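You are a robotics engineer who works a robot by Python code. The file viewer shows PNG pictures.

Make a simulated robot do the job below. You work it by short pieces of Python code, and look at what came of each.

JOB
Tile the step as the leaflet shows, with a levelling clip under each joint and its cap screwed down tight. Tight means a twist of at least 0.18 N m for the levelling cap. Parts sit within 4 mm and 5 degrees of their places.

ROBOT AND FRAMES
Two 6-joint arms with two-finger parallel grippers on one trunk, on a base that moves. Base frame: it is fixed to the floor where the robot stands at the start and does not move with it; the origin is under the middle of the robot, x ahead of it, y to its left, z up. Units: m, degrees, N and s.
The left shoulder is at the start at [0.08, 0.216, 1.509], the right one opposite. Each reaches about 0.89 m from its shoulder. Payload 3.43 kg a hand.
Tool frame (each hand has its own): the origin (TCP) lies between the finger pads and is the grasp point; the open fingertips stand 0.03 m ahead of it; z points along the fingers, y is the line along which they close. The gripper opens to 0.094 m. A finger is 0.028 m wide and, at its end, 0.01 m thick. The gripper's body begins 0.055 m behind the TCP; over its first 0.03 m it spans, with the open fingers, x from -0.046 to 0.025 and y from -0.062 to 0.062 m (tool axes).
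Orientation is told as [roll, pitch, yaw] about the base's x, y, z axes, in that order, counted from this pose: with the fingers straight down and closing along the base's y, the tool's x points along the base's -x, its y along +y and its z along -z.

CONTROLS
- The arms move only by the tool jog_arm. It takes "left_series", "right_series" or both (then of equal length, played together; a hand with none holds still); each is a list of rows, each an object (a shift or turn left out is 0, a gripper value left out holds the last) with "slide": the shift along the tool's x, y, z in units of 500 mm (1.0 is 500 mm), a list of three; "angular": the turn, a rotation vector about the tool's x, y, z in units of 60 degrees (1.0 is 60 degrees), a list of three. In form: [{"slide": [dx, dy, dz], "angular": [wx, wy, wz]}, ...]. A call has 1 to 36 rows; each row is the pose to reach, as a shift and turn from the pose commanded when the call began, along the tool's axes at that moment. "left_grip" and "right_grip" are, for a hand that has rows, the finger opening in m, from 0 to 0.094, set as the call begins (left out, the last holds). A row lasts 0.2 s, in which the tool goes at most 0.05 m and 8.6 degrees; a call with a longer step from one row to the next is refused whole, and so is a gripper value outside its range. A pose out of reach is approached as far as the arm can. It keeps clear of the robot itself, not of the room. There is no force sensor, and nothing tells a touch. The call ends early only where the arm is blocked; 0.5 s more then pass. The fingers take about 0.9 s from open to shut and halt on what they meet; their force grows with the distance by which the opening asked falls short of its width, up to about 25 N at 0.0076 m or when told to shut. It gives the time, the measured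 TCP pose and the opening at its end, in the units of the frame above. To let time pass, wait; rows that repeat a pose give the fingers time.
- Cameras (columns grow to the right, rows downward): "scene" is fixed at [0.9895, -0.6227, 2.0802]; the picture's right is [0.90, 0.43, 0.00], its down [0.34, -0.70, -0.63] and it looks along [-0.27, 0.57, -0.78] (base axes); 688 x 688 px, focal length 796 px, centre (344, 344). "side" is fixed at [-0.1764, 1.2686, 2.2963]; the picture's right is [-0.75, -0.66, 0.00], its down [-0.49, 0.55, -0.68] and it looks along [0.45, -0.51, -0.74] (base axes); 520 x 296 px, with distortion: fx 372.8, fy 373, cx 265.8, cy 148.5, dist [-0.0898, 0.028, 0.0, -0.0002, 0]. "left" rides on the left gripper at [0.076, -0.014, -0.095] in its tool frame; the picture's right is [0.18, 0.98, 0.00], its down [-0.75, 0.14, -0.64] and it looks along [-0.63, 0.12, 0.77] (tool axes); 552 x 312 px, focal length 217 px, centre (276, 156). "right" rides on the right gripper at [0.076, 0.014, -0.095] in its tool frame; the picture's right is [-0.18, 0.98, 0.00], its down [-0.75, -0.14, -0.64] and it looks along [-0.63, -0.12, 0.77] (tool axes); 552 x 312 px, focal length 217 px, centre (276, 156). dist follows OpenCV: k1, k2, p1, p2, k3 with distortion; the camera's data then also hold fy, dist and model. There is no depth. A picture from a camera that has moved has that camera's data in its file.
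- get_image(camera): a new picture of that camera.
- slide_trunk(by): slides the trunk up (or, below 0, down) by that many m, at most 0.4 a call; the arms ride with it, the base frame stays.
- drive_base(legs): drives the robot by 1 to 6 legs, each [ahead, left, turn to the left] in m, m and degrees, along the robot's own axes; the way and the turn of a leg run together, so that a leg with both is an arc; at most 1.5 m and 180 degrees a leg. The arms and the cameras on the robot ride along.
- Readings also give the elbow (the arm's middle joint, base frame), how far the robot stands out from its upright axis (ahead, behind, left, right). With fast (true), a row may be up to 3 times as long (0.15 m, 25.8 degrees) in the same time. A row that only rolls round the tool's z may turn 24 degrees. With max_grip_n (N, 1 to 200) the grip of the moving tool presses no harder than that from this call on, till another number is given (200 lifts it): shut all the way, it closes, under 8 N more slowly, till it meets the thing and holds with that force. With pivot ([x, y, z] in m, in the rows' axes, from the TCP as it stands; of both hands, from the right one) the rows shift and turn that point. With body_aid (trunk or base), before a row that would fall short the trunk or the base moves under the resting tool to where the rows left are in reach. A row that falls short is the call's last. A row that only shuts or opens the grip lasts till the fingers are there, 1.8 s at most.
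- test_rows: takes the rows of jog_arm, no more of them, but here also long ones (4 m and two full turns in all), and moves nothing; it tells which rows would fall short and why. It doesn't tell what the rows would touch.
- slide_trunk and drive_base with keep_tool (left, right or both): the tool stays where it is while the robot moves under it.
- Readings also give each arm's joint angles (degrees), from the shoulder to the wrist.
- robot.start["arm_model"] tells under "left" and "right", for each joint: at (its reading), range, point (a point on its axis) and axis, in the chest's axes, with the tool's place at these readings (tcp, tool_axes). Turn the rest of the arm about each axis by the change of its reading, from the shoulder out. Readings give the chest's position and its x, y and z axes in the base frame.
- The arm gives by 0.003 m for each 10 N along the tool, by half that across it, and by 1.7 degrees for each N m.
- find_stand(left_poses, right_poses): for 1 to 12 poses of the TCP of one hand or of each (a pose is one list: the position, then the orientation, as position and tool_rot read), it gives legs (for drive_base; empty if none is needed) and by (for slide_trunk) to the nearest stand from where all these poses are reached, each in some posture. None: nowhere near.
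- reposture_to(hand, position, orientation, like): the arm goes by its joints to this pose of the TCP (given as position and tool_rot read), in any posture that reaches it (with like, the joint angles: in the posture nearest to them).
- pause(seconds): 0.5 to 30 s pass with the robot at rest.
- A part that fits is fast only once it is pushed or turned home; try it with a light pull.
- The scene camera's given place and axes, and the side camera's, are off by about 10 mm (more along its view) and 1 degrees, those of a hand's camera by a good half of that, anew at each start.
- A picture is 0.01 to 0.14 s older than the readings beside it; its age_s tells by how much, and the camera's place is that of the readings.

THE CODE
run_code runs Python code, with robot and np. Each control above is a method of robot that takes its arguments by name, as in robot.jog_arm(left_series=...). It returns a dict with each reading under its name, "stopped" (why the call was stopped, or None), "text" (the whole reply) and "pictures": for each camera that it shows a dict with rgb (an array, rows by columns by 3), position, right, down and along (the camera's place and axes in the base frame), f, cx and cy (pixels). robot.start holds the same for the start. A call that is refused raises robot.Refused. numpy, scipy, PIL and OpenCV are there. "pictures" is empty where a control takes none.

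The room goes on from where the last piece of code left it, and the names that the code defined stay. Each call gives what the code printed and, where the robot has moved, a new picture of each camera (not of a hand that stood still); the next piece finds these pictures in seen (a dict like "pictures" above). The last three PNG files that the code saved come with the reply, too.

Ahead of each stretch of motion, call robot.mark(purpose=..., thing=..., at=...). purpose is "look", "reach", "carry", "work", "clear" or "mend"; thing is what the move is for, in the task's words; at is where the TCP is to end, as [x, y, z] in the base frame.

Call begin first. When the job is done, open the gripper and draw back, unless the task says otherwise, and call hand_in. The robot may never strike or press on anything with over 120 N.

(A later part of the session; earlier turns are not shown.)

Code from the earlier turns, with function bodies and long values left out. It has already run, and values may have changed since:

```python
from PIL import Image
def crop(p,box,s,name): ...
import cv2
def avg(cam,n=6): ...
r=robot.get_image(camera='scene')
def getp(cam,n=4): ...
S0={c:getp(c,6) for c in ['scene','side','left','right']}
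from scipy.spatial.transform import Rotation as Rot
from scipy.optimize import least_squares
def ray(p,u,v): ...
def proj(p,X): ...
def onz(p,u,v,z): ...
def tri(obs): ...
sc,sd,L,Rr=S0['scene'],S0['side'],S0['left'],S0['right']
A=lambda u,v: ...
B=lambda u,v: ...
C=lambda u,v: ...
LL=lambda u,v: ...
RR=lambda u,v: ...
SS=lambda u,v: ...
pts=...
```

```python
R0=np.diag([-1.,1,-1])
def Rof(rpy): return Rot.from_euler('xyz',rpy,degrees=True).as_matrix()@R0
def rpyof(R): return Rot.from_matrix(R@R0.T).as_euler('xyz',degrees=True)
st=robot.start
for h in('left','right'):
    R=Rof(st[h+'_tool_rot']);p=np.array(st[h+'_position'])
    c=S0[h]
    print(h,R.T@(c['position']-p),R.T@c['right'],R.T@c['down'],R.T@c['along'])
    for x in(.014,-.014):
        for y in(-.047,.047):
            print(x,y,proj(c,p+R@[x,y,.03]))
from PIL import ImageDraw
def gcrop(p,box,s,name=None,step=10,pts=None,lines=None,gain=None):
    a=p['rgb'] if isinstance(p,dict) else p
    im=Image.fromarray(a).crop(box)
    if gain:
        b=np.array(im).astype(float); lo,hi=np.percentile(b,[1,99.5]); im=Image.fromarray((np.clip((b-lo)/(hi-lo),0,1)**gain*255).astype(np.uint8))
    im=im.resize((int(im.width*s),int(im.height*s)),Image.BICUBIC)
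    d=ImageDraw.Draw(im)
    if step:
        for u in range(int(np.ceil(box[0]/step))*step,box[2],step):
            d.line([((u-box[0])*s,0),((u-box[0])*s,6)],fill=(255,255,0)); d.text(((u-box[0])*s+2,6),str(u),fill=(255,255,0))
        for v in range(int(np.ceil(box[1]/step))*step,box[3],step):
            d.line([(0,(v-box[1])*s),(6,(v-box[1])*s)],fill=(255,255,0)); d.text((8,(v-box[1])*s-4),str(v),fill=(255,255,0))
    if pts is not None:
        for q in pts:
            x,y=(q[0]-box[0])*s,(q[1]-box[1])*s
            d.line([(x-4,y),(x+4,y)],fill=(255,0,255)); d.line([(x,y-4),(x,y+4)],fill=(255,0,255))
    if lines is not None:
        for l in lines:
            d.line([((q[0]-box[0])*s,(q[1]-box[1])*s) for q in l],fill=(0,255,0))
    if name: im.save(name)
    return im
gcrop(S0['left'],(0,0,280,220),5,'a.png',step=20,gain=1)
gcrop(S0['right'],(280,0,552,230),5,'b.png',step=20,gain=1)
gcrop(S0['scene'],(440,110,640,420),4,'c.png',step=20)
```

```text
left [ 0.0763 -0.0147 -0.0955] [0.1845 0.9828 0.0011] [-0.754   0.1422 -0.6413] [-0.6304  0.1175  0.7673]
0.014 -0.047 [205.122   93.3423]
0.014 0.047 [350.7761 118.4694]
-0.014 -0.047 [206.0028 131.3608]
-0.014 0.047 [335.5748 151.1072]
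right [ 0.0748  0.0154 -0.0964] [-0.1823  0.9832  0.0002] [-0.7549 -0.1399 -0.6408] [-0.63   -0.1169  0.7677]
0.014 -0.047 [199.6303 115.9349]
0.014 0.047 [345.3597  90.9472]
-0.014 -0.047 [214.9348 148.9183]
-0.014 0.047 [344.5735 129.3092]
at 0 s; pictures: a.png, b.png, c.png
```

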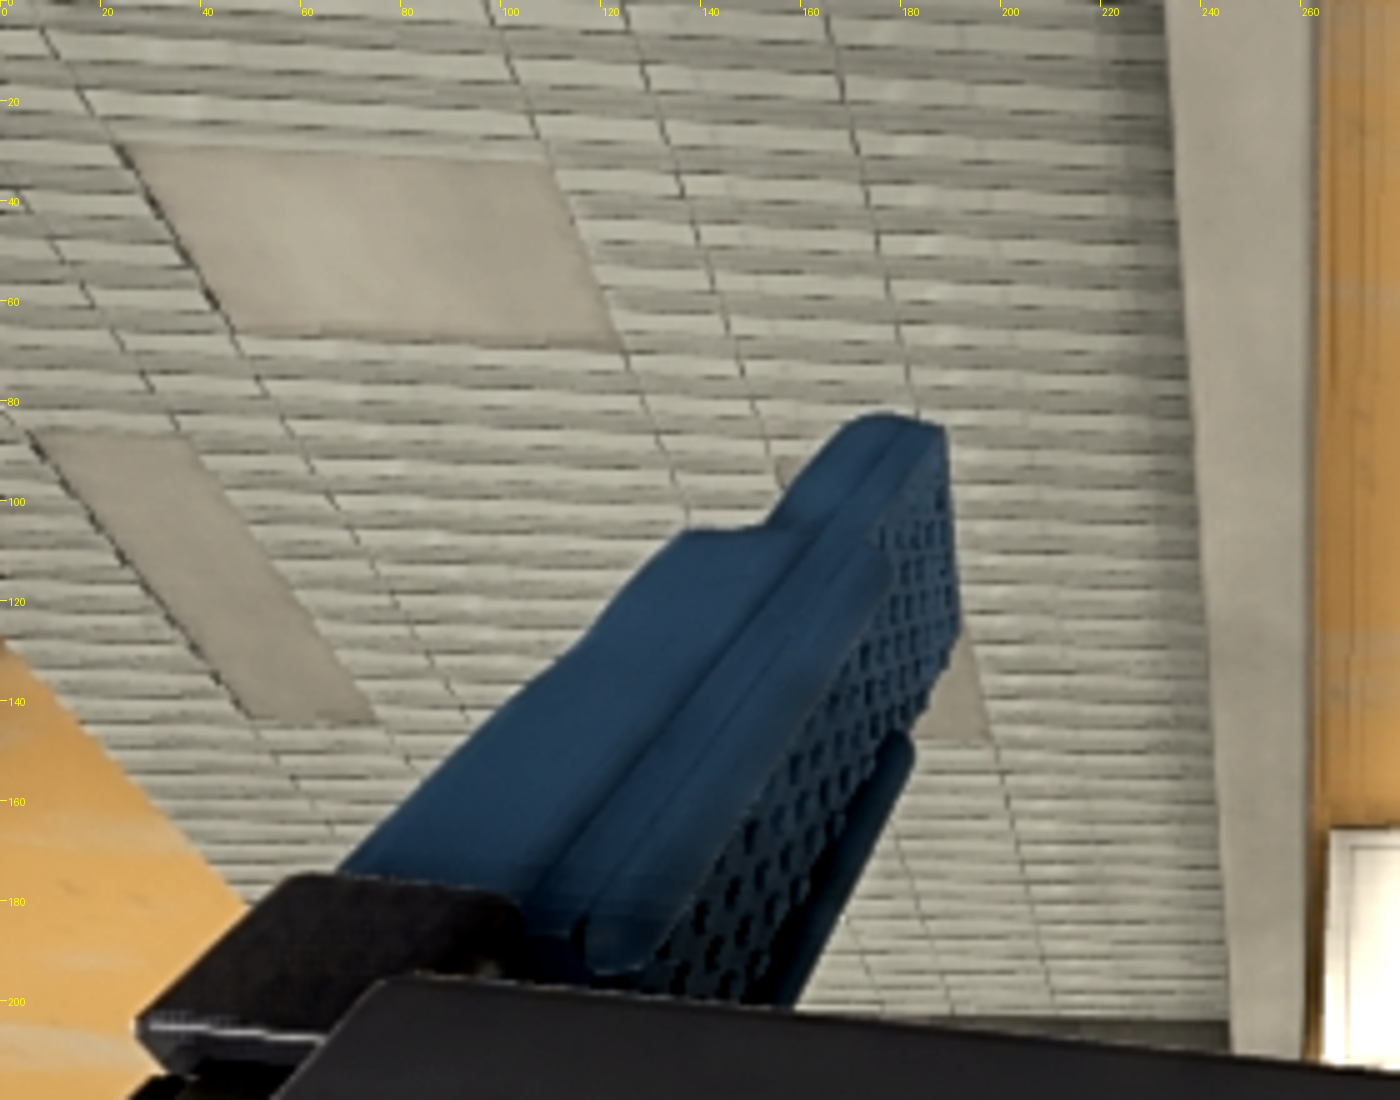

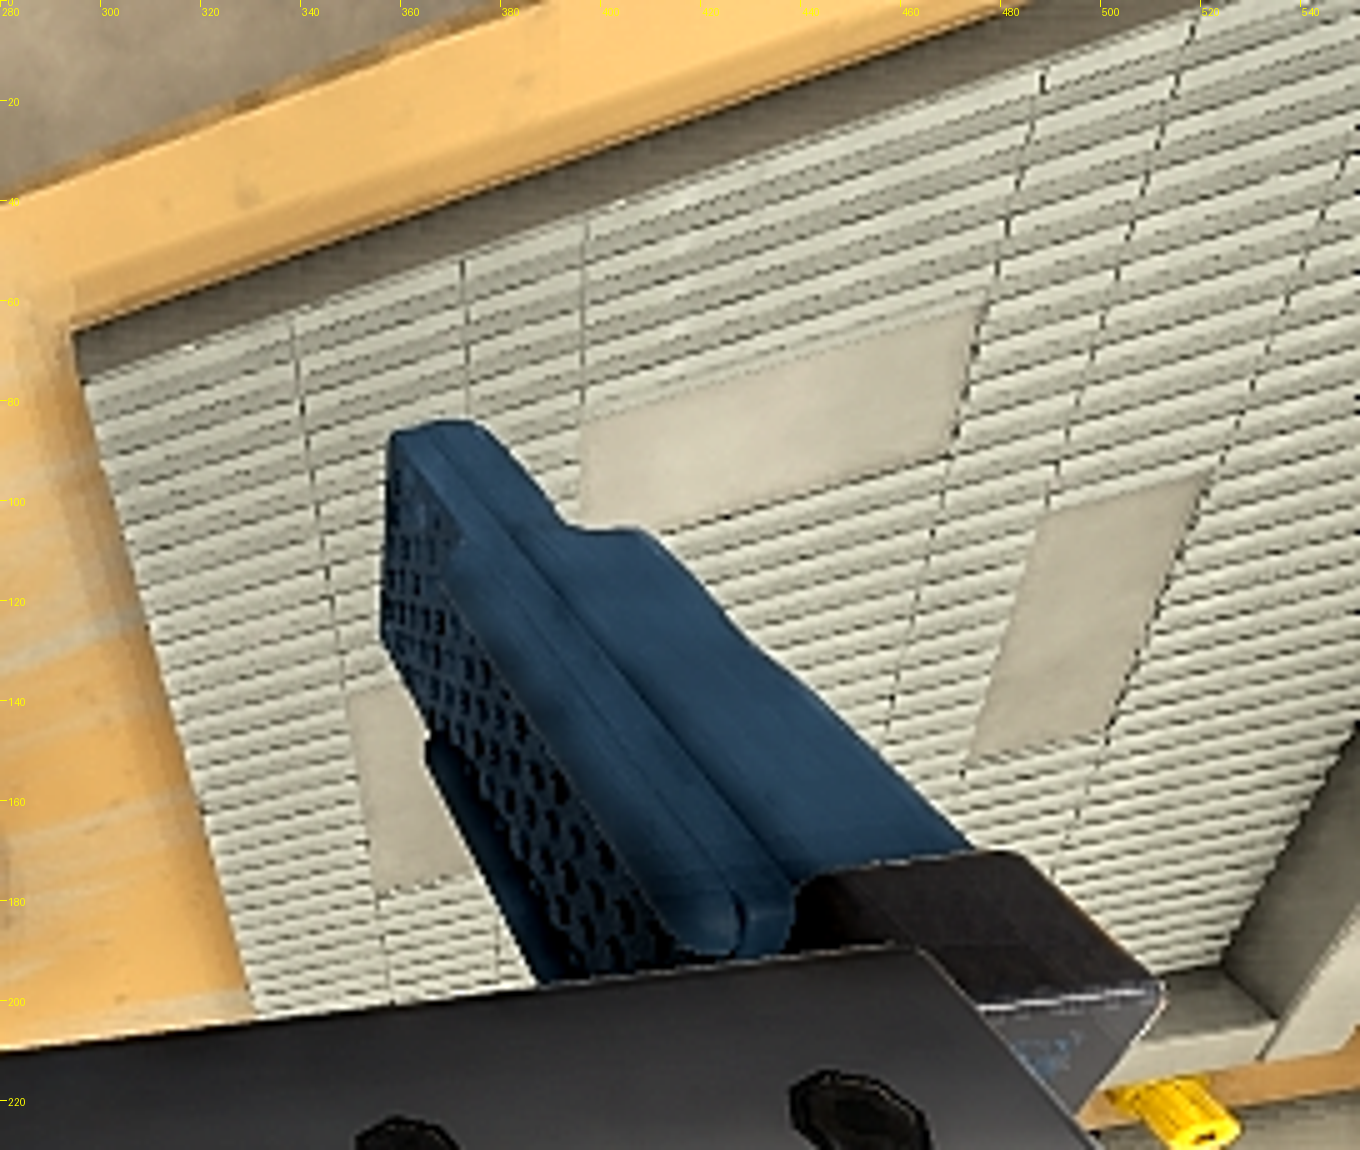

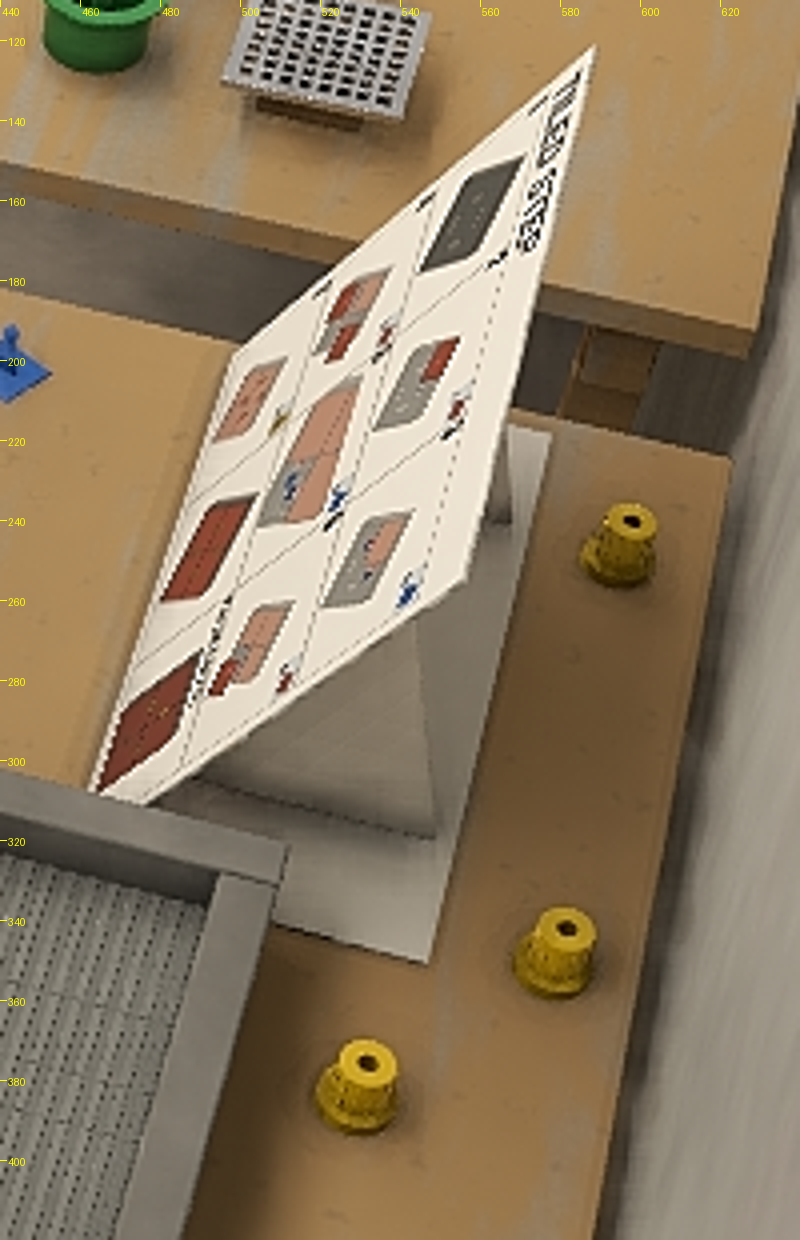

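```python
IM={'sc0':('scene',sc),'sd0':('side',sd),'L0':('left',L),'R0':('right',Rr)}
OBS=[]  # (img, point, u, v, sigma)
def ob(img,org,s,d,sig=0.7):
    for k,(u,v) in d.items(): OBS.append((img,k,org[0]+u/s,org[1]+v/s,sig))
ob('L0',(0,0),5,{'N_nr':(120,145),'N_nl':(548,165),'N_fl':(625,352),'N_fr':(232,330),'R_nr':(30,432),'R_nl':(180,436),'R_fl':(378,722),'R_fr':(250,716),'L_nr':(775,455),'L_fl':(993,742),'Kin_bed':(1228,1020)},0.9)
OBS.pop()
ob('R0',(280,0),5,{'N_nr':(582,418),'N_nl':(987,298),'N_fl':(951,456),'L_nr':(1043,513),'L_nl':(1207,472),'L_fl':(1107,738),'L_fr':(968,762),'R_nr':(346,700),'R_fr':(378,895),'S_nr_bot':(75,333),'S_nr_top':(85,385),'Kin_bed':(1222,965),'Kin_top':(1275,1018)},0.9)
ob('sc0',(230,260),4,{'N_nl':(338,361),'N_fl':(413,378),'N_fr':(343,540),'N_nr':(266,520),'L_nl':(523,294),'L_fl':(718,345),'L_fr':(693,408),'L_nr':(498,352),'F_nl':(735,477),'F_fl':(820,498),'F_fr':(768,664),'F_nr':(675,642),'R_nl':(386,616),'R_fl':(590,672),'R_fr':(561,750),'R_nr':(352,686),
 'S_nr_bot':(50,753),'S_nr_top':(46,708),'Kin_bed':(1050,305),'Kin_top':(1056,272),'K_n_out':(354,43),'K_n_in':(336,78),'K_n_inbed':(338,120),'K_out':(1129,245),'K_r_out':(936,944),'K_r_in':(872,926),'K_r_outbot':(916,1022)})
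ob('sc0',(320,160),7,{'capA':(207,585),'c1t':(555,176),'c2t':(860,226),'c3t':(629,371),'c4t':(699,680),
 't_c1a':(556,300),'t_c1b':(470,246),'t_c1d':(630,240),'t_c2a':(853,356),'t_c2b':(769,295),'t_c2d':(933,302),'t_c3a':(655,497),'t_c3b':(545,466),'t_c3c':(588,391),'t_c3d':(698,423),'t_c4a':(720,813),'t_c4b':(608,772),'t_c4d':(770,735)},0.5)
ob('L0',(0,0),3,{'capA':(1126,44),'c1t':(1578,191),'c2t':(1445,383),'c3t':(1335,288),
 't_c1a':(1460,190),'t_c1b':(1542,114),'t_c1d':(1503,226),'t_c2a':(1359,366),'t_c2b':(1423,316),'t_c2d':(1394,393),'t_c3a':(1247,293),'t_c3b':(1288,223),'t_c3c':(1356,232),'t_c4a':(995,374),'t_c4b':(1019,317),'leaf_br':(799,498),'leaf_bl':(1379,514)},0.7)
ob('sd0',(190,60),6,{'capA':(442,886),'T1_ft':(665,166),'T4_ft':(738,90),'K_n_out':(560,752),'K_r_out':(417,282),'t_tab_fr':(492,66),'T1_nb':(822,398),'leaf_tr':(86,364),'leaf_br':(253,650)},0.7)
ob('sd0',(130,110),8,{'leaf_tl':(82,540),'leaf_bl':(380,938)},0.7)
ob('sc0',(440,110),4,{'leaf_tl':(594,45),'leaf_tr':(467,580),'leaf_bl':(232,352),'leaf_br':(88,792),'capB':(367,1063),'capC':(567,929),'capD':(632,521),'t_tab_fl':(731,457)},0.7)
ob('sc0',(160,430),5,{'T1_ft':(887,306),'T2_ft':(834,438),'T3_ft':(780,576),'T4_ft':(722,722),'T1_nt':(276,116),'T2_nt':(212,240),'T3_nt':(143,371),'T4_nt':(72,506),'T4_fb':(733,982),'T3_fb':(785,842)},0.7)
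ob('R0',(60,0),3,{'T1_nb':(497,338),'T4_nb':(291,402),'t_tab_nr':(18,362),'capB':(1383,685)},0.8)
ob('sc0',(0,0),1,{'t_tab_nr':(111,661)},1.0)
def camfix(p,c):
    Rm=np.stack([p['right'],p['down'],p['along']],1)
    U,_,Vt=np.linalg.svd(Rm);Rm=U@Vt
    q=dict(p); q['position']=np.array(p['position'])+Rm@c[:3]
    R2=Rm@Rot.from_rotvec(c[3:]).as_matrix()
    q['right'],q['down'],q['along']=R2.T
    return q
G0=dict(x0=.855,y0=.47,yaw=.15,zt=.81,hb=.04,hk=.07,wk=.03,su=.41,sv=.41,
 Nn=-.33,Nf=-.28,Nl=-.15,Nr=-.27,Fn=-.125,Ff=-.075,Fl=-.18,Fr=-.29,Ln=-.28,Lf=-.18,Ll=-.08,Lr=-.13,Rn=-.29,Rf=-.18,Rl=-.28,Rr=-.33,
 rx=.55,ry=-.13,ryaw=.15,T=.2,pitch=.047,rz=0.0,hcap=.035,hclip=.035)
def S2W(g,u,v,z):
    c,s=np.cos(g['yaw']),np.sin(g['yaw']); return np.array([g['x0']+c*u-s*v,g['y0']+s*u+c*v,z])
def modelpt(g,k):
    zt=g['zt'];zb=zt+g['hb'];zk=zt+g['hk']
    if k[0] in 'NFLR' and k[1]=='_': return S2W(g,g[k[0]+k[2]],g[k[0]+k[3]],zb)
    D={'S_nr_bot':(-g['su'],-g['sv'],zt),'S_nr_top':(-g['su'],-g['sv'],zb),'Kin_bed':(0,0,zb),'Kin_top':(0,0,zk),'K_n_out':(-g['su'],g['wk'],zk),'K_n_in':(-g['su'],0,zk),'K_n_inbed':(-g['su'],0,zb),'K_out':(g['wk'],g['wk'],zk),'K_r_out':(g['wk'],-g['sv'],zk),'K_r_in':(0,-g['sv'],zk),'K_r_outbot':(g['wk'],-g['sv'],zt),'K_n_outbot':(-g['su'],g['wk'],zt)}
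    if k in D: return S2W(g,*D[k])
    if k[0]=='T' and k[2]=='_':
        i=int(k[1])-1;c,s=np.cos(g['ryaw']),np.sin(g['ryaw']);u=g['T'] if k[3]=='f' else 0;v=-i*g['pitch']
        return np.array([g['rx']+c*u-s*v,g['ry']+s*u+c*v,zt+g['rz']+(g['T'] if k[4]=='t' else 0)])
    return None
def kind(k):
    if modelpt(G0,k) is not None: return 'm'
    if k.startswith('t_'): return 't'
    if k.startswith('b_'): return 'b'
    if k.startswith('cap'): return 'cap'
    if k[0]=='c' and k[2:]=='t': return 'clip'
    return 'f'
CAMS=['scene','side','left','right']
EXTRA=[]
def BA(verbose=True,g0=None):
    g0=dict(g0 or G0); gk=list(g0)
    names=sorted({o[1] for o in OBS if kind(o[1])!='m'})
    x=[g0[k] for k in gk]+[0]*24; idx={}
    ims=[k for k in IM if IM[k][0] in('left','right')]; ii={k:len(x)+6*i for i,k in enumerate(ims)}; x+= [0]*(6*len(ims))
    for n in names:
        os=[o for o in OBS if o[1]==n]; idx[n]=len(x)
        if kind(n)=='f': x+=list(tri([(IM[o[0]][1],o[2],o[3]) for o in os])[0])
        else: x+=list(onz(IM[os[0][0]][1],os[0][2],os[0][3],.82)[:2])
    x=np.array(x,float); ng=len(gk)
    def unpack(x):
        g=dict(zip(gk,x[:ng])); cf={c:x[ng+6*i:ng+6*i+6] for i,c in enumerate(CAMS)}
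        pt={}
        for n in names:
            j=idx[n];kd=kind(n)
            pt[n]=x[j:j+3] if kd=='f' else np.array([x[j],x[j+1],g['zt']+{'t':0,'b':g['hb'],'cap':g['hcap'],'clip':g['hclip']}[kd]])
        cams={k:camfix(p,cf[c]+(x[ii[k]:ii[k]+6] if k in ii else 0)) for k,(c,p) in IM.items()}
        return g,cf,pt,cams
    def res(x):
        g,cf,pt,cams=unpack(x); r=[]
        for im,k,u,v,s in OBS:
            X=pt[k] if k in pt else modelpt(g,k)
            r+=list((proj(cams[im],X)-(u,v))/s)
        for c in CAMS:
            m=1 if c in('scene','side') else .6
            r+=list(cf[c]/(m*np.array([.007,.007,.012,.012,.012,.012])))
        for k in ims: r+=list(x[ii[k]:ii[k]+6]/np.array([.0006]*3+[.0015]*3))
        r+=[(g[k]-G0[k])/.2 for k in gk]+[g['rz']/.003]
        for f in EXTRA: r+=list(f(g,cf,pt,cams))
        return np.array(r)
    s=least_squares(res,x,loss='soft_l1',f_scale=1.5,x_scale=.01)
    g,cf,pt,cams=unpack(s.x)
    if verbose:
        r=res(s.x); cov=np.linalg.pinv(s.jac.T@s.jac); sd_=np.sqrt(np.diag(cov))
        print('rms',np.sqrt(np.mean(r[:2*len(OBS)]**2)))
        print({k:(round(g[k],4),round(sd_[i],4)) for i,k in enumerate(gk)})
        for c in CAMS: print(c,cf[c][:3]*1000,np.degrees(cf[c][3:]))
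        for i,o in enumerate(OBS):
            if np.hypot(*r[2*i:2*i+2])>2.5: print('  out',o[:2],r[2*i:2*i+2]*o[4])
    return g,cf,pt,cams
np.set_printoptions(legacy='1.25')
g,cf,pt,cams=BA()
for k,v in pt.items(): print(k,v)
```

```text
rms 3.766602167508263
{'x0': (0.8155, 0.005), 'y0': (0.4164, 0.0044), 'yaw': (0.1376, 0.0048), 'zt': (0.8091, 0.0052), 'hb': (0.0419, 0.0015), 'hk': (0.069, 0.0017), 'wk': (0.0288, 0.001), 'su': (0.3781, 0.0026), 'sv': (0.3797, 0.0026), 'Nn': (-0.3233, 0.0022), 'Nf': (-0.281, 0.0021), 'Nl': (-0.1509, 0.0015), 'Nr': (-0.2504, 0.002), 'Fn': (-0.1201, 0.0015), 'Ff': (-0.0776, 0.0014), 'Fl': (-0.153, 0.0019), 'Fr': (-0.2518, 0.0022), 'Ln': (-0.2505, 0.0019), 'Lf': (-0.15, 0.0015), 'Ll': (-0.0793, 0.0013), 'Lr': (-0.1208, 0.0014), 'Rn': (-0.2502, 0.0019), 'Rf': (-0.1518, 0.0015), 'Rl': (-0.2829, 0.0022), 'Rr': (-0.3241, 0.0023), 'rx': (0.5405, 0.004), 'ry': (-0.1377, 0.0041), 'ryaw': (0.1363, 0.0058), 'T': (0.1969, 0.0014), 'pitch': (0.0458, 0.0004), 'rz': (0.0101, 0.0018), 'hcap': (0.0358, 0.0028), 'hclip': (0.031, 0.0017)}
scene [-2.2318  5.867   8.5994] [-0.0162  0.0844 -1.2462]
side [2.8548 0.5698 0.109 ] [ 0.0653  1.0382 -0.3969]
left [ 5.4725 -0.4578  0.3926] [-0.4335  0.5073  0.4988]
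right [-1.9909  4.336  -0.587 ] [ 0.933  -0.2224  0.1719]
  out ('L0', 'leaf_br') [4.502  3.6355]
  out ('sc0', 'leaf_br') [-7.9117  5.2904]
  out ('R0', 'capB') [-43.6329  -6.9829]
c1t [0.4564 0.7641 0.8401]
c2t [0.5586 0.7869 0.8401]
c3t [0.5186 0.6855 0.8401]
c4t [0.5953 0.5651 0.8401]
capA [0.4413 0.5292 0.845 ]
capB [0.9153 0.3676 0.845 ]
capC [0.978  0.4899 0.845 ]
capD [0.928  0.7929 0.845 ]
leaf_bl [0.6743 0.8569 0.8165]
leaf_br [0.7211 0.4521 0.8354]
leaf_tl [0.8243 0.8773 1.0704]
leaf_tr [0.8833 0.4623 1.0689]
t_c1a [0.4699 0.7405 0.8091]
t_c1b [0.4329 0.7513 0.8091]
t_c1d [0.4813 0.7781 0.8091]
t_c2a [0.5702 0.762  0.8091]
t_c2b [0.5339 0.7758 0.8091]
t_c2d [0.5842 0.7988 0.8091]
t_c3a [0.5392 0.6667 0.8091]
t_c3b [0.5004 0.6644 0.8091]
t_c3c [0.4983 0.7034 0.8091]
t_c3d [0.5373 0.706  0.8091]
t_c4a [0.6144 0.5453 0.8091]
t_c4b [0.5759 0.5456 0.8091]
t_c4d [0.6151 0.5829 0.8091]
t_tab_fl [0.9633 0.9142 0.8091]
t_tab_fr [ 1.1321 -0.3436  0.8091]
t_tab_nr [ 0.5091 -0.4283  0.8091]
at 0 s; pictures: none, as the robot has not moved
```

```python
OBS[:]=[o for o in OBS if o[:2] not in (('sc0','leaf_br'),('R0','capB'))]
ob('R0',(280,0),5,{'capC':(1205,1137)},1.0)
G0['su']=G0['sv']=.38
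g,cf,pt,cams=BA()
for k,v in pt.items(): print(k,v)
AM=robot.start['arm_model']
JI=[0,1,3,4,5,6]
def FK(h,q,pts=False):
    m=AM[h]; R=np.eye(3); t=np.zeros(3); P_=[]
    for j,a in zip(JI,q):
        ax=np.array(m['axis'][j]);ax=ax/np.linalg.norm(ax);p=np.array(m['point'][j])
        P_.append(R@p+t)
        Rj=Rot.from_rotvec(ax*np.radians(a-m['at'][j])).as_matrix()
        t=t+R@(p-Rj@p); R=R@Rj
    X=R@np.array(m['tcp'])+t; Rt=R@np.array(m['tool_axes']).T
    return (X,Rt,P_) if pts else (X,Rt)
def lims(h): return np.array([AM[h]['range'][j] for j in JI]).T
def IK(h,X,R,q0,base=(0,0,0,1.5075)):
    Rb=Rot.from_euler('z',base[2],degrees=True).as_matrix()
    Xc=Rb.T@(np.array(X)-[base[0],base[1],base[3]]);Rc=Rb.T@R
    lo,hi=lims(h)
    def f(q):
        x,r=FK(h,q); return np.r_[(x-Xc)*10,Rot.from_matrix(r@Rc.T).as_rotvec(),(q-q0)*1e-5]
    s=least_squares(f,np.clip(q0,lo+.01,hi-.01),bounds=(lo,hi),x_scale=30,max_nfev=60)
    return s.x,np.linalg.norm(s.fun[:6])
def q6(r,h): return np.array(r[h+'_joint angles'])[JI]
for h in('left','right'): print(FK(h,q6(st,h),True))
```

```text
rms 0.5234319800297473
{'x0': (0.8161, 0.0049), 'y0': (0.4158, 0.0042), 'yaw': (0.1384, 0.0047), 'zt': (0.8095, 0.0051), 'hb': (0.0427, 0.0014), 'hk': (0.0699, 0.0016), 'wk': (0.0286, 0.001), 'su': (0.378, 0.0026), 'sv': (0.3792, 0.0026), 'Nn': (-0.3233, 0.0022), 'Nf': (-0.2811, 0.0021), 'Nl': (-0.1512, 0.0015), 'Nr': (-0.2505, 0.0019), 'Fn': (-0.1201, 0.0015), 'Ff': (-0.0777, 0.0014), 'Fl': (-0.1531, 0.0019), 'Fr': (-0.2517, 0.0022), 'Ln': (-0.2505, 0.0019), 'Lf': (-0.1501, 0.0015), 'Ll': (-0.0795, 0.0013), 'Lr': (-0.1209, 0.0014), 'Rn': (-0.2504, 0.0019), 'Rf': (-0.152, 0.0015), 'Rl': (-0.2828, 0.0022), 'Rr': (-0.3239, 0.0023), 'rx': (0.5413, 0.0038), 'ry': (-0.1378, 0.004), 'ryaw': (0.137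, 0.0058), 'T': (0.1968, 0.0014), 'pitch': (0.0457, 0.0004), 'rz': (0.0107, 0.0017), 'hcap': (0.0323, 0.002), 'hclip': (0.0309, 0.0017)}
scene [-1.4184  4.2341  9.09  ] [-0.0858  0.0657 -1.2899]
side [ 2.5899  1.2891 -0.3724] [ 0.0893  1.0385 -0.4747]
left [3.9195 0.9408 0.5609] [-0.279   0.5331  0.4632]
right [-2.3613  2.1534 -0.699 ] [ 0.3956 -0.183   0.2139]
c1t [0.4568 0.7628 0.8404]
c2t [0.5589 0.7855 0.8404]
c3t [0.5191 0.6842 0.8404]
c4t [0.5956 0.5643 0.8404]
capA [0.4418 0.5295 0.8418]
capB [0.9155 0.3668 0.8418]
capC [0.9779 0.4933 0.8418]
capD [0.9277 0.7961 0.8418]
leaf_bl [0.6746 0.8563 0.8159]
leaf_br [0.7322 0.443  0.8151]
leaf_tl [0.824  0.8777 1.0697]
leaf_tr [0.8832 0.4628 1.0687]
t_c1a [0.4703 0.7391 0.8095]
t_c1b [0.4332 0.7499 0.8095]
t_c1d [0.4816 0.7768 0.8095]
t_c2a [0.5705 0.7605 0.8095]
t_c2b [0.5343 0.7743 0.8095]
t_c2d [0.5844 0.7974 0.8095]
t_c3a [0.5396 0.6654 0.8095]
t_c3b [0.5008 0.6631 0.8095]
t_c3c [0.4987 0.7021 0.8095]
t_c3d [0.5378 0.7047 0.8095]
t_c4a [0.6148 0.5441 0.8095]
t_c4b [0.5764 0.5444 0.8095]
t_c4d [0.6155 0.582  0.8095]
t_tab_fl [0.9631 0.9131 0.8095]
t_tab_fr [ 1.1331 -0.3433  0.8095]
t_tab_nr [ 0.5102 -0.4283  0.8095]
(array([ 0.502 ,  0.4124, -0.4569]), array([[-1.    ,  0.0001, -0.0013],
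       [ 0.0001,  1.    , -0.0005],
       [ 0.0013, -0.0005, -1.    ]]), [array([0.0796, 0.2155, 0.1021]), array([0.0797, 0.2155, 0.0002]), array([ 0.221 ,  0.2814, -0.329 ]), array([ 0.319 ,  0.3271, -0.3279]), array([ 0.5022,  0.4125, -0.2519]), array([ 0.5021,  0.4125, -0.3219])])
(array([ 0.4595, -0.0329, -0.4563]), array([[-1.    , -0.    ,  0.0002],
       [-0.    ,  1.    , -0.    ],
       [-0.0002, -0.    , -1.    ]]), [array([ 0.0796, -0.2158,  0.1021]), array([ 0.0797, -0.2157,  0.0002]), array([ 0.1841, -0.1655, -0.3452]), array([ 0.2813, -0.1187, -0.3382]), array([ 0.4595, -0.0329, -0.2513]), array([ 0.4595, -0.0329, -0.3213])])
at 0 s; pictures: none, as the robot has not moved
```

```python
gcrop(S0['scene'],(0,330,260,660),4,'a.png',step=20,gain=.7)
gcrop(S0['side'],(110,130,480,296),4,'b.png',step=20,gain=.8)
gcrop(S0['scene'],(370,0,688,400),3,'c.png',step=20,gain=.8)
```

```text
at 0 s; pictures: a.png, b.png, c.png
```

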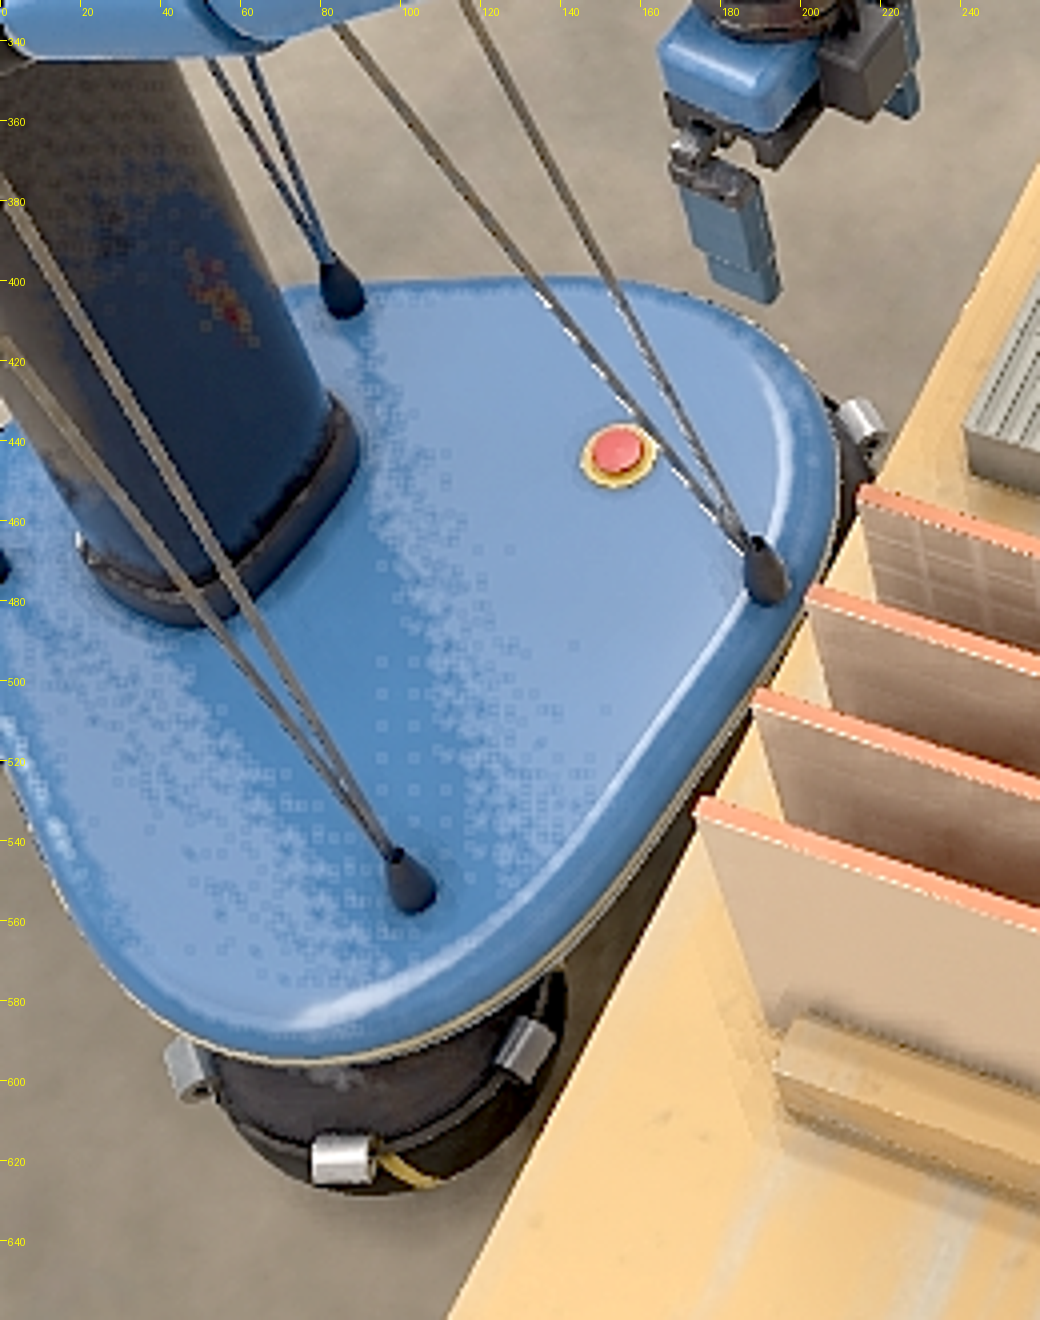

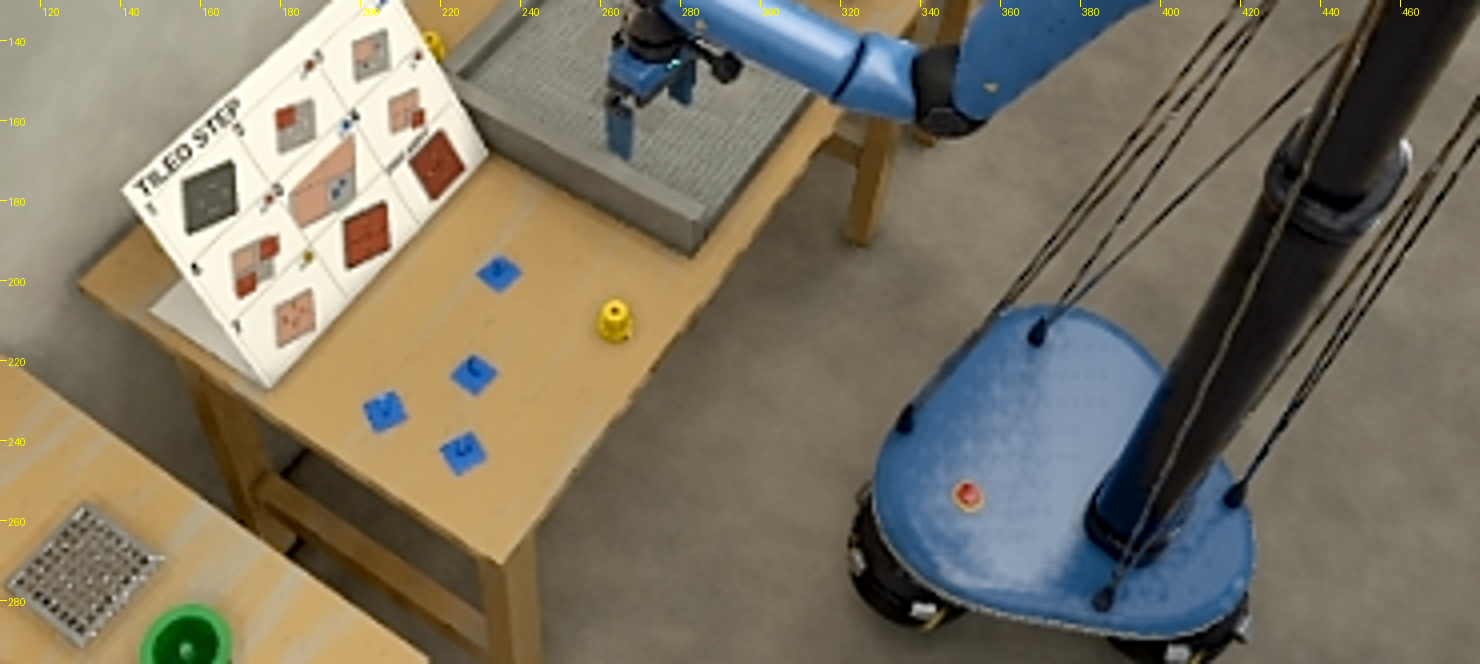

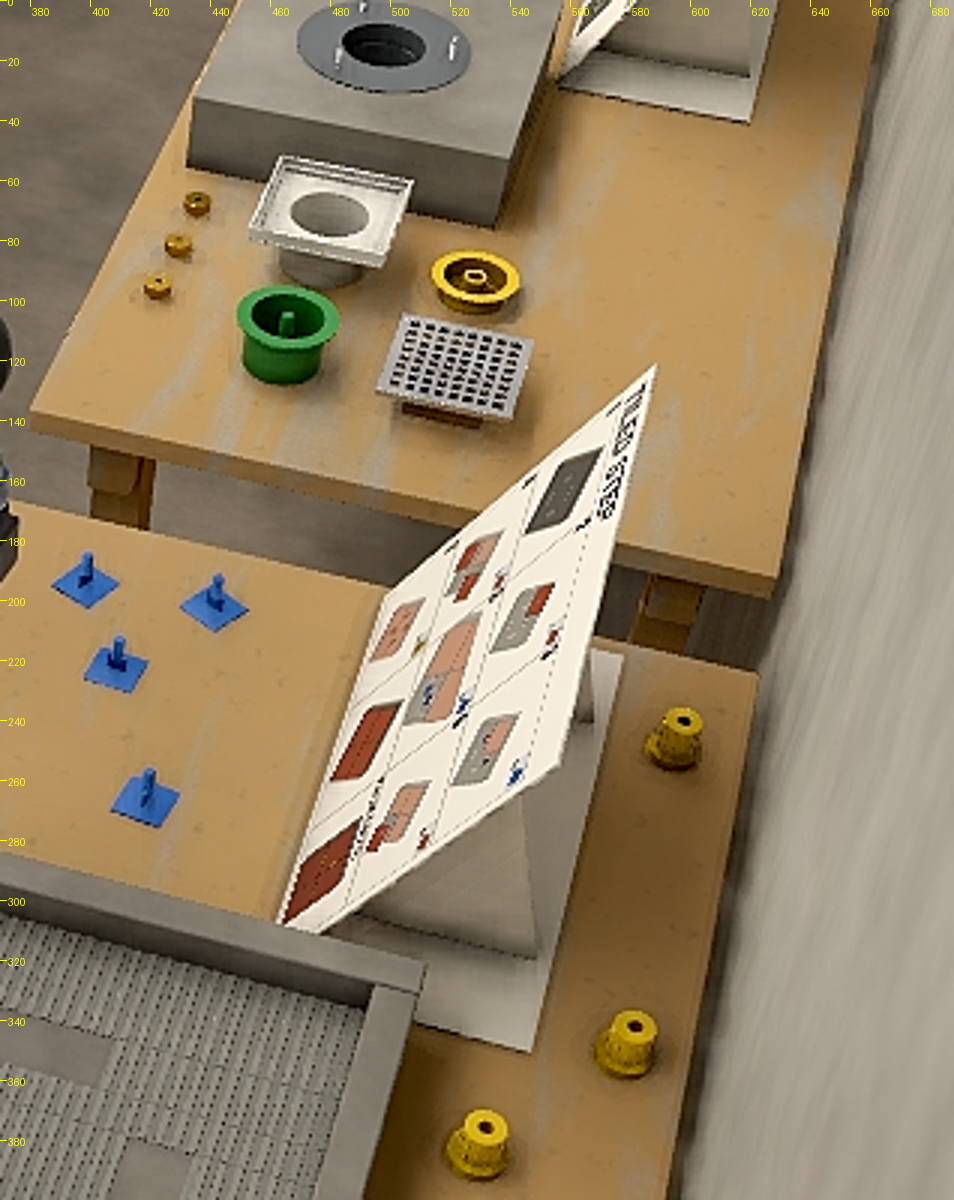

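```python
def W2S(g,X):
    c,s=np.cos(g['yaw']),np.sin(g['yaw']);d=np.array(X[:2])-[g['x0'],g['y0']]
    return np.array([c*d[0]+s*d[1],-s*d[0]+c*d[1],X[2]])
cs,cd=cams['sc0'],cams['sd0']
a_=lambda u,v:(cs,u/4,330+v/4); b_=lambda u,v:(cd,110+u/4,130+v/4); c_=lambda u,v:(cs,370+u/3,v/3)
print('estop',tri([a_(618,452),b_(968,493)]))
print('cable front-left',tri([a_(768,590),b_(906,425)]))
print('cable front-right',tri([a_(410,895),b_(1037,338)]))
print('cable left',tri([a_(345,303),b_(1103,602)]))
for q in [(838,480),(800,620),(560,950),(320,1060),(100,970),(780,330),(600,277)]: print('rim',onz(*a_(*q),.3))
for q in [(875,500),(950,595),(1130,638),(1255,550),(1050,305)]: print('rim sd',onz(*b_(*q),.3))
zt=g['zt']
for n,q,z in [('table nl',b_(500,563),zt),('table fl',b_(78,286),zt),('plate fl',c_(622,655),zt),('plate fr',c_(531,1050),zt),('tri l',c_(594,722),zt),('tri r',c_(537,957),zt),('next table nr',c_(30,408),zt),('next fr',c_(778,578),zt),('leg right',b_(858,245),0),('leg fl',b_(285,553),0),('wall',b_(100,340),0),('wall2',(cs,625,205),0)]:
    print(n,W2S(g,onz(*q,z)))
for k,v in pt.items(): print(k,W2S(g,v))
print('robot',W2S(g,[0,0,0]),'T1',W2S(g,modelpt(g,'T1_nt')),W2S(g,modelpt(g,'T4_ft')))
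```

```text
estop (array([0.0778, 0.1462, 0.2934]), [1.7, 1.7])
cable front-left (array([0.2145, 0.1086, 0.284 ]), [3.8, 3.8])
cable front-right (array([ 0.1421, -0.1595,  0.287 ]), [3.2, 3.2])
cable left (array([-0.158 ,  0.161 ,  0.2871]), [3.6, 3.6])
rim [0.2202 0.1914 0.3   ]
rim [0.2542 0.0952 0.3   ]
rim [ 0.2492 -0.1491  0.3   ]
rim [ 0.1673 -0.2643  0.3   ]
rim [ 0.0213 -0.2794  0.3   ]
rim [0.1231 0.2715 0.3   ]
rim [-0.0079  0.252   0.3   ]
rim sd [0.1729 0.2483 0.3   ]
rim sd [0.0095 0.2983 0.3   ]
rim sd [-0.2161  0.187   0.3   ]
rim sd [-0.293  -0.0491  0.3   ]
rim sd [ 0.154  -0.2213  0.3   ]
table nl [-0.4174  0.4756  0.8095]
table fl [0.2093 0.4789 0.8095]
plate fl [0.1109 0.4567 0.8095]
plate fr [0.1109 0.0389 0.8095]
tri l [0.1018 0.3738 0.8095]
tri r [0.1007 0.1233 0.8095]
next table nr [-0.4174  0.5985  0.8095]
next fr [0.2166 0.5917 0.8095]
leg right [-0.3617 -0.6917  0.    ]
leg fl [0.1273 0.3826 0.    ]
wall [0.6754 0.265  0.    ]
wall2 [0.3306 1.5654 0.    ]
c1t [-0.308   0.3932  0.8404]
c2t [-0.2037  0.4016  0.8404]
c3t [-0.2571  0.3068  0.8404]
c4t [-0.1978  0.1775  0.8404]
capA [-0.355   0.1642  0.8418]
capB [ 0.0917 -0.0622  0.8418]
capC [0.1709 0.0545 0.8418]
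capD [0.163  0.3613 0.8418]
leaf_bl [-0.0794  0.4558  0.8159]
leaf_br [-0.0793  0.0385  0.8151]
leaf_tl [0.0715 0.4564 1.0697]
leaf_tr [0.073  0.0372 1.0687]
t_c1a [-0.2979  0.3679  0.8095]
t_c1b [-0.3331  0.3837  0.8095]
t_c1d [-0.2815  0.4036  0.8095]
t_c2a [-0.1957  0.3753  0.8095]
t_c2b [-0.2297  0.394   0.8095]
t_c2d [-0.1768  0.4099  0.8095]
t_c3a [-0.2394  0.2853  0.8095]
t_c3b [-0.2782  0.2884  0.8095]
t_c3c [-0.2749  0.3273  0.8095]
t_c3d [-0.2358  0.3245  0.8095]
t_c4a [-0.1816  0.1549  0.8095]
t_c4b [-0.2196  0.1605  0.8095]
t_c4d [-0.1758  0.1922  0.8095]
t_tab_fl [0.2142 0.4723 0.8095]
t_tab_fr [ 0.2093 -0.7956  0.8095]
t_tab_nr [-0.4193 -0.7938  0.8095]
robot [-0.8656 -0.2993  0.    ] T1 [-0.3485 -0.5104  1.017 ] [-0.1519 -0.6479  1.017 ]
at 0 s; pictures: none, as the robot has not moved
```

```python
def rect(p,O,ex,ey,w,h):
    X=O[None,None]+(np.arange(w)+.5)[None,:,None]*ex/w+(np.arange(h)+.5)[:,None,None]*ey/h
    uv=proj(p,X).astype(np.float32)-.5
    return cv2.remap(p['rgb'],uv[...,0],uv[...,1],cv2.INTER_LANCZOS4)
big={c:getp(c,16) for c in('scene','side')}
O=pt['leaf_tl'];ex=pt['leaf_tr']-O;ey=pt['leaf_bl']-O
for n,c,k in(('a.png','scene','sc0'),('b.png','side','sd0')):
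    p=dict(cams[k]);p['rgb']=big[c]['rgb']
    Image.fromarray(rect(p,O,ex,ey,1260,890)).save(n)
```

```text
at 0 s; pictures: a.png, b.png
```

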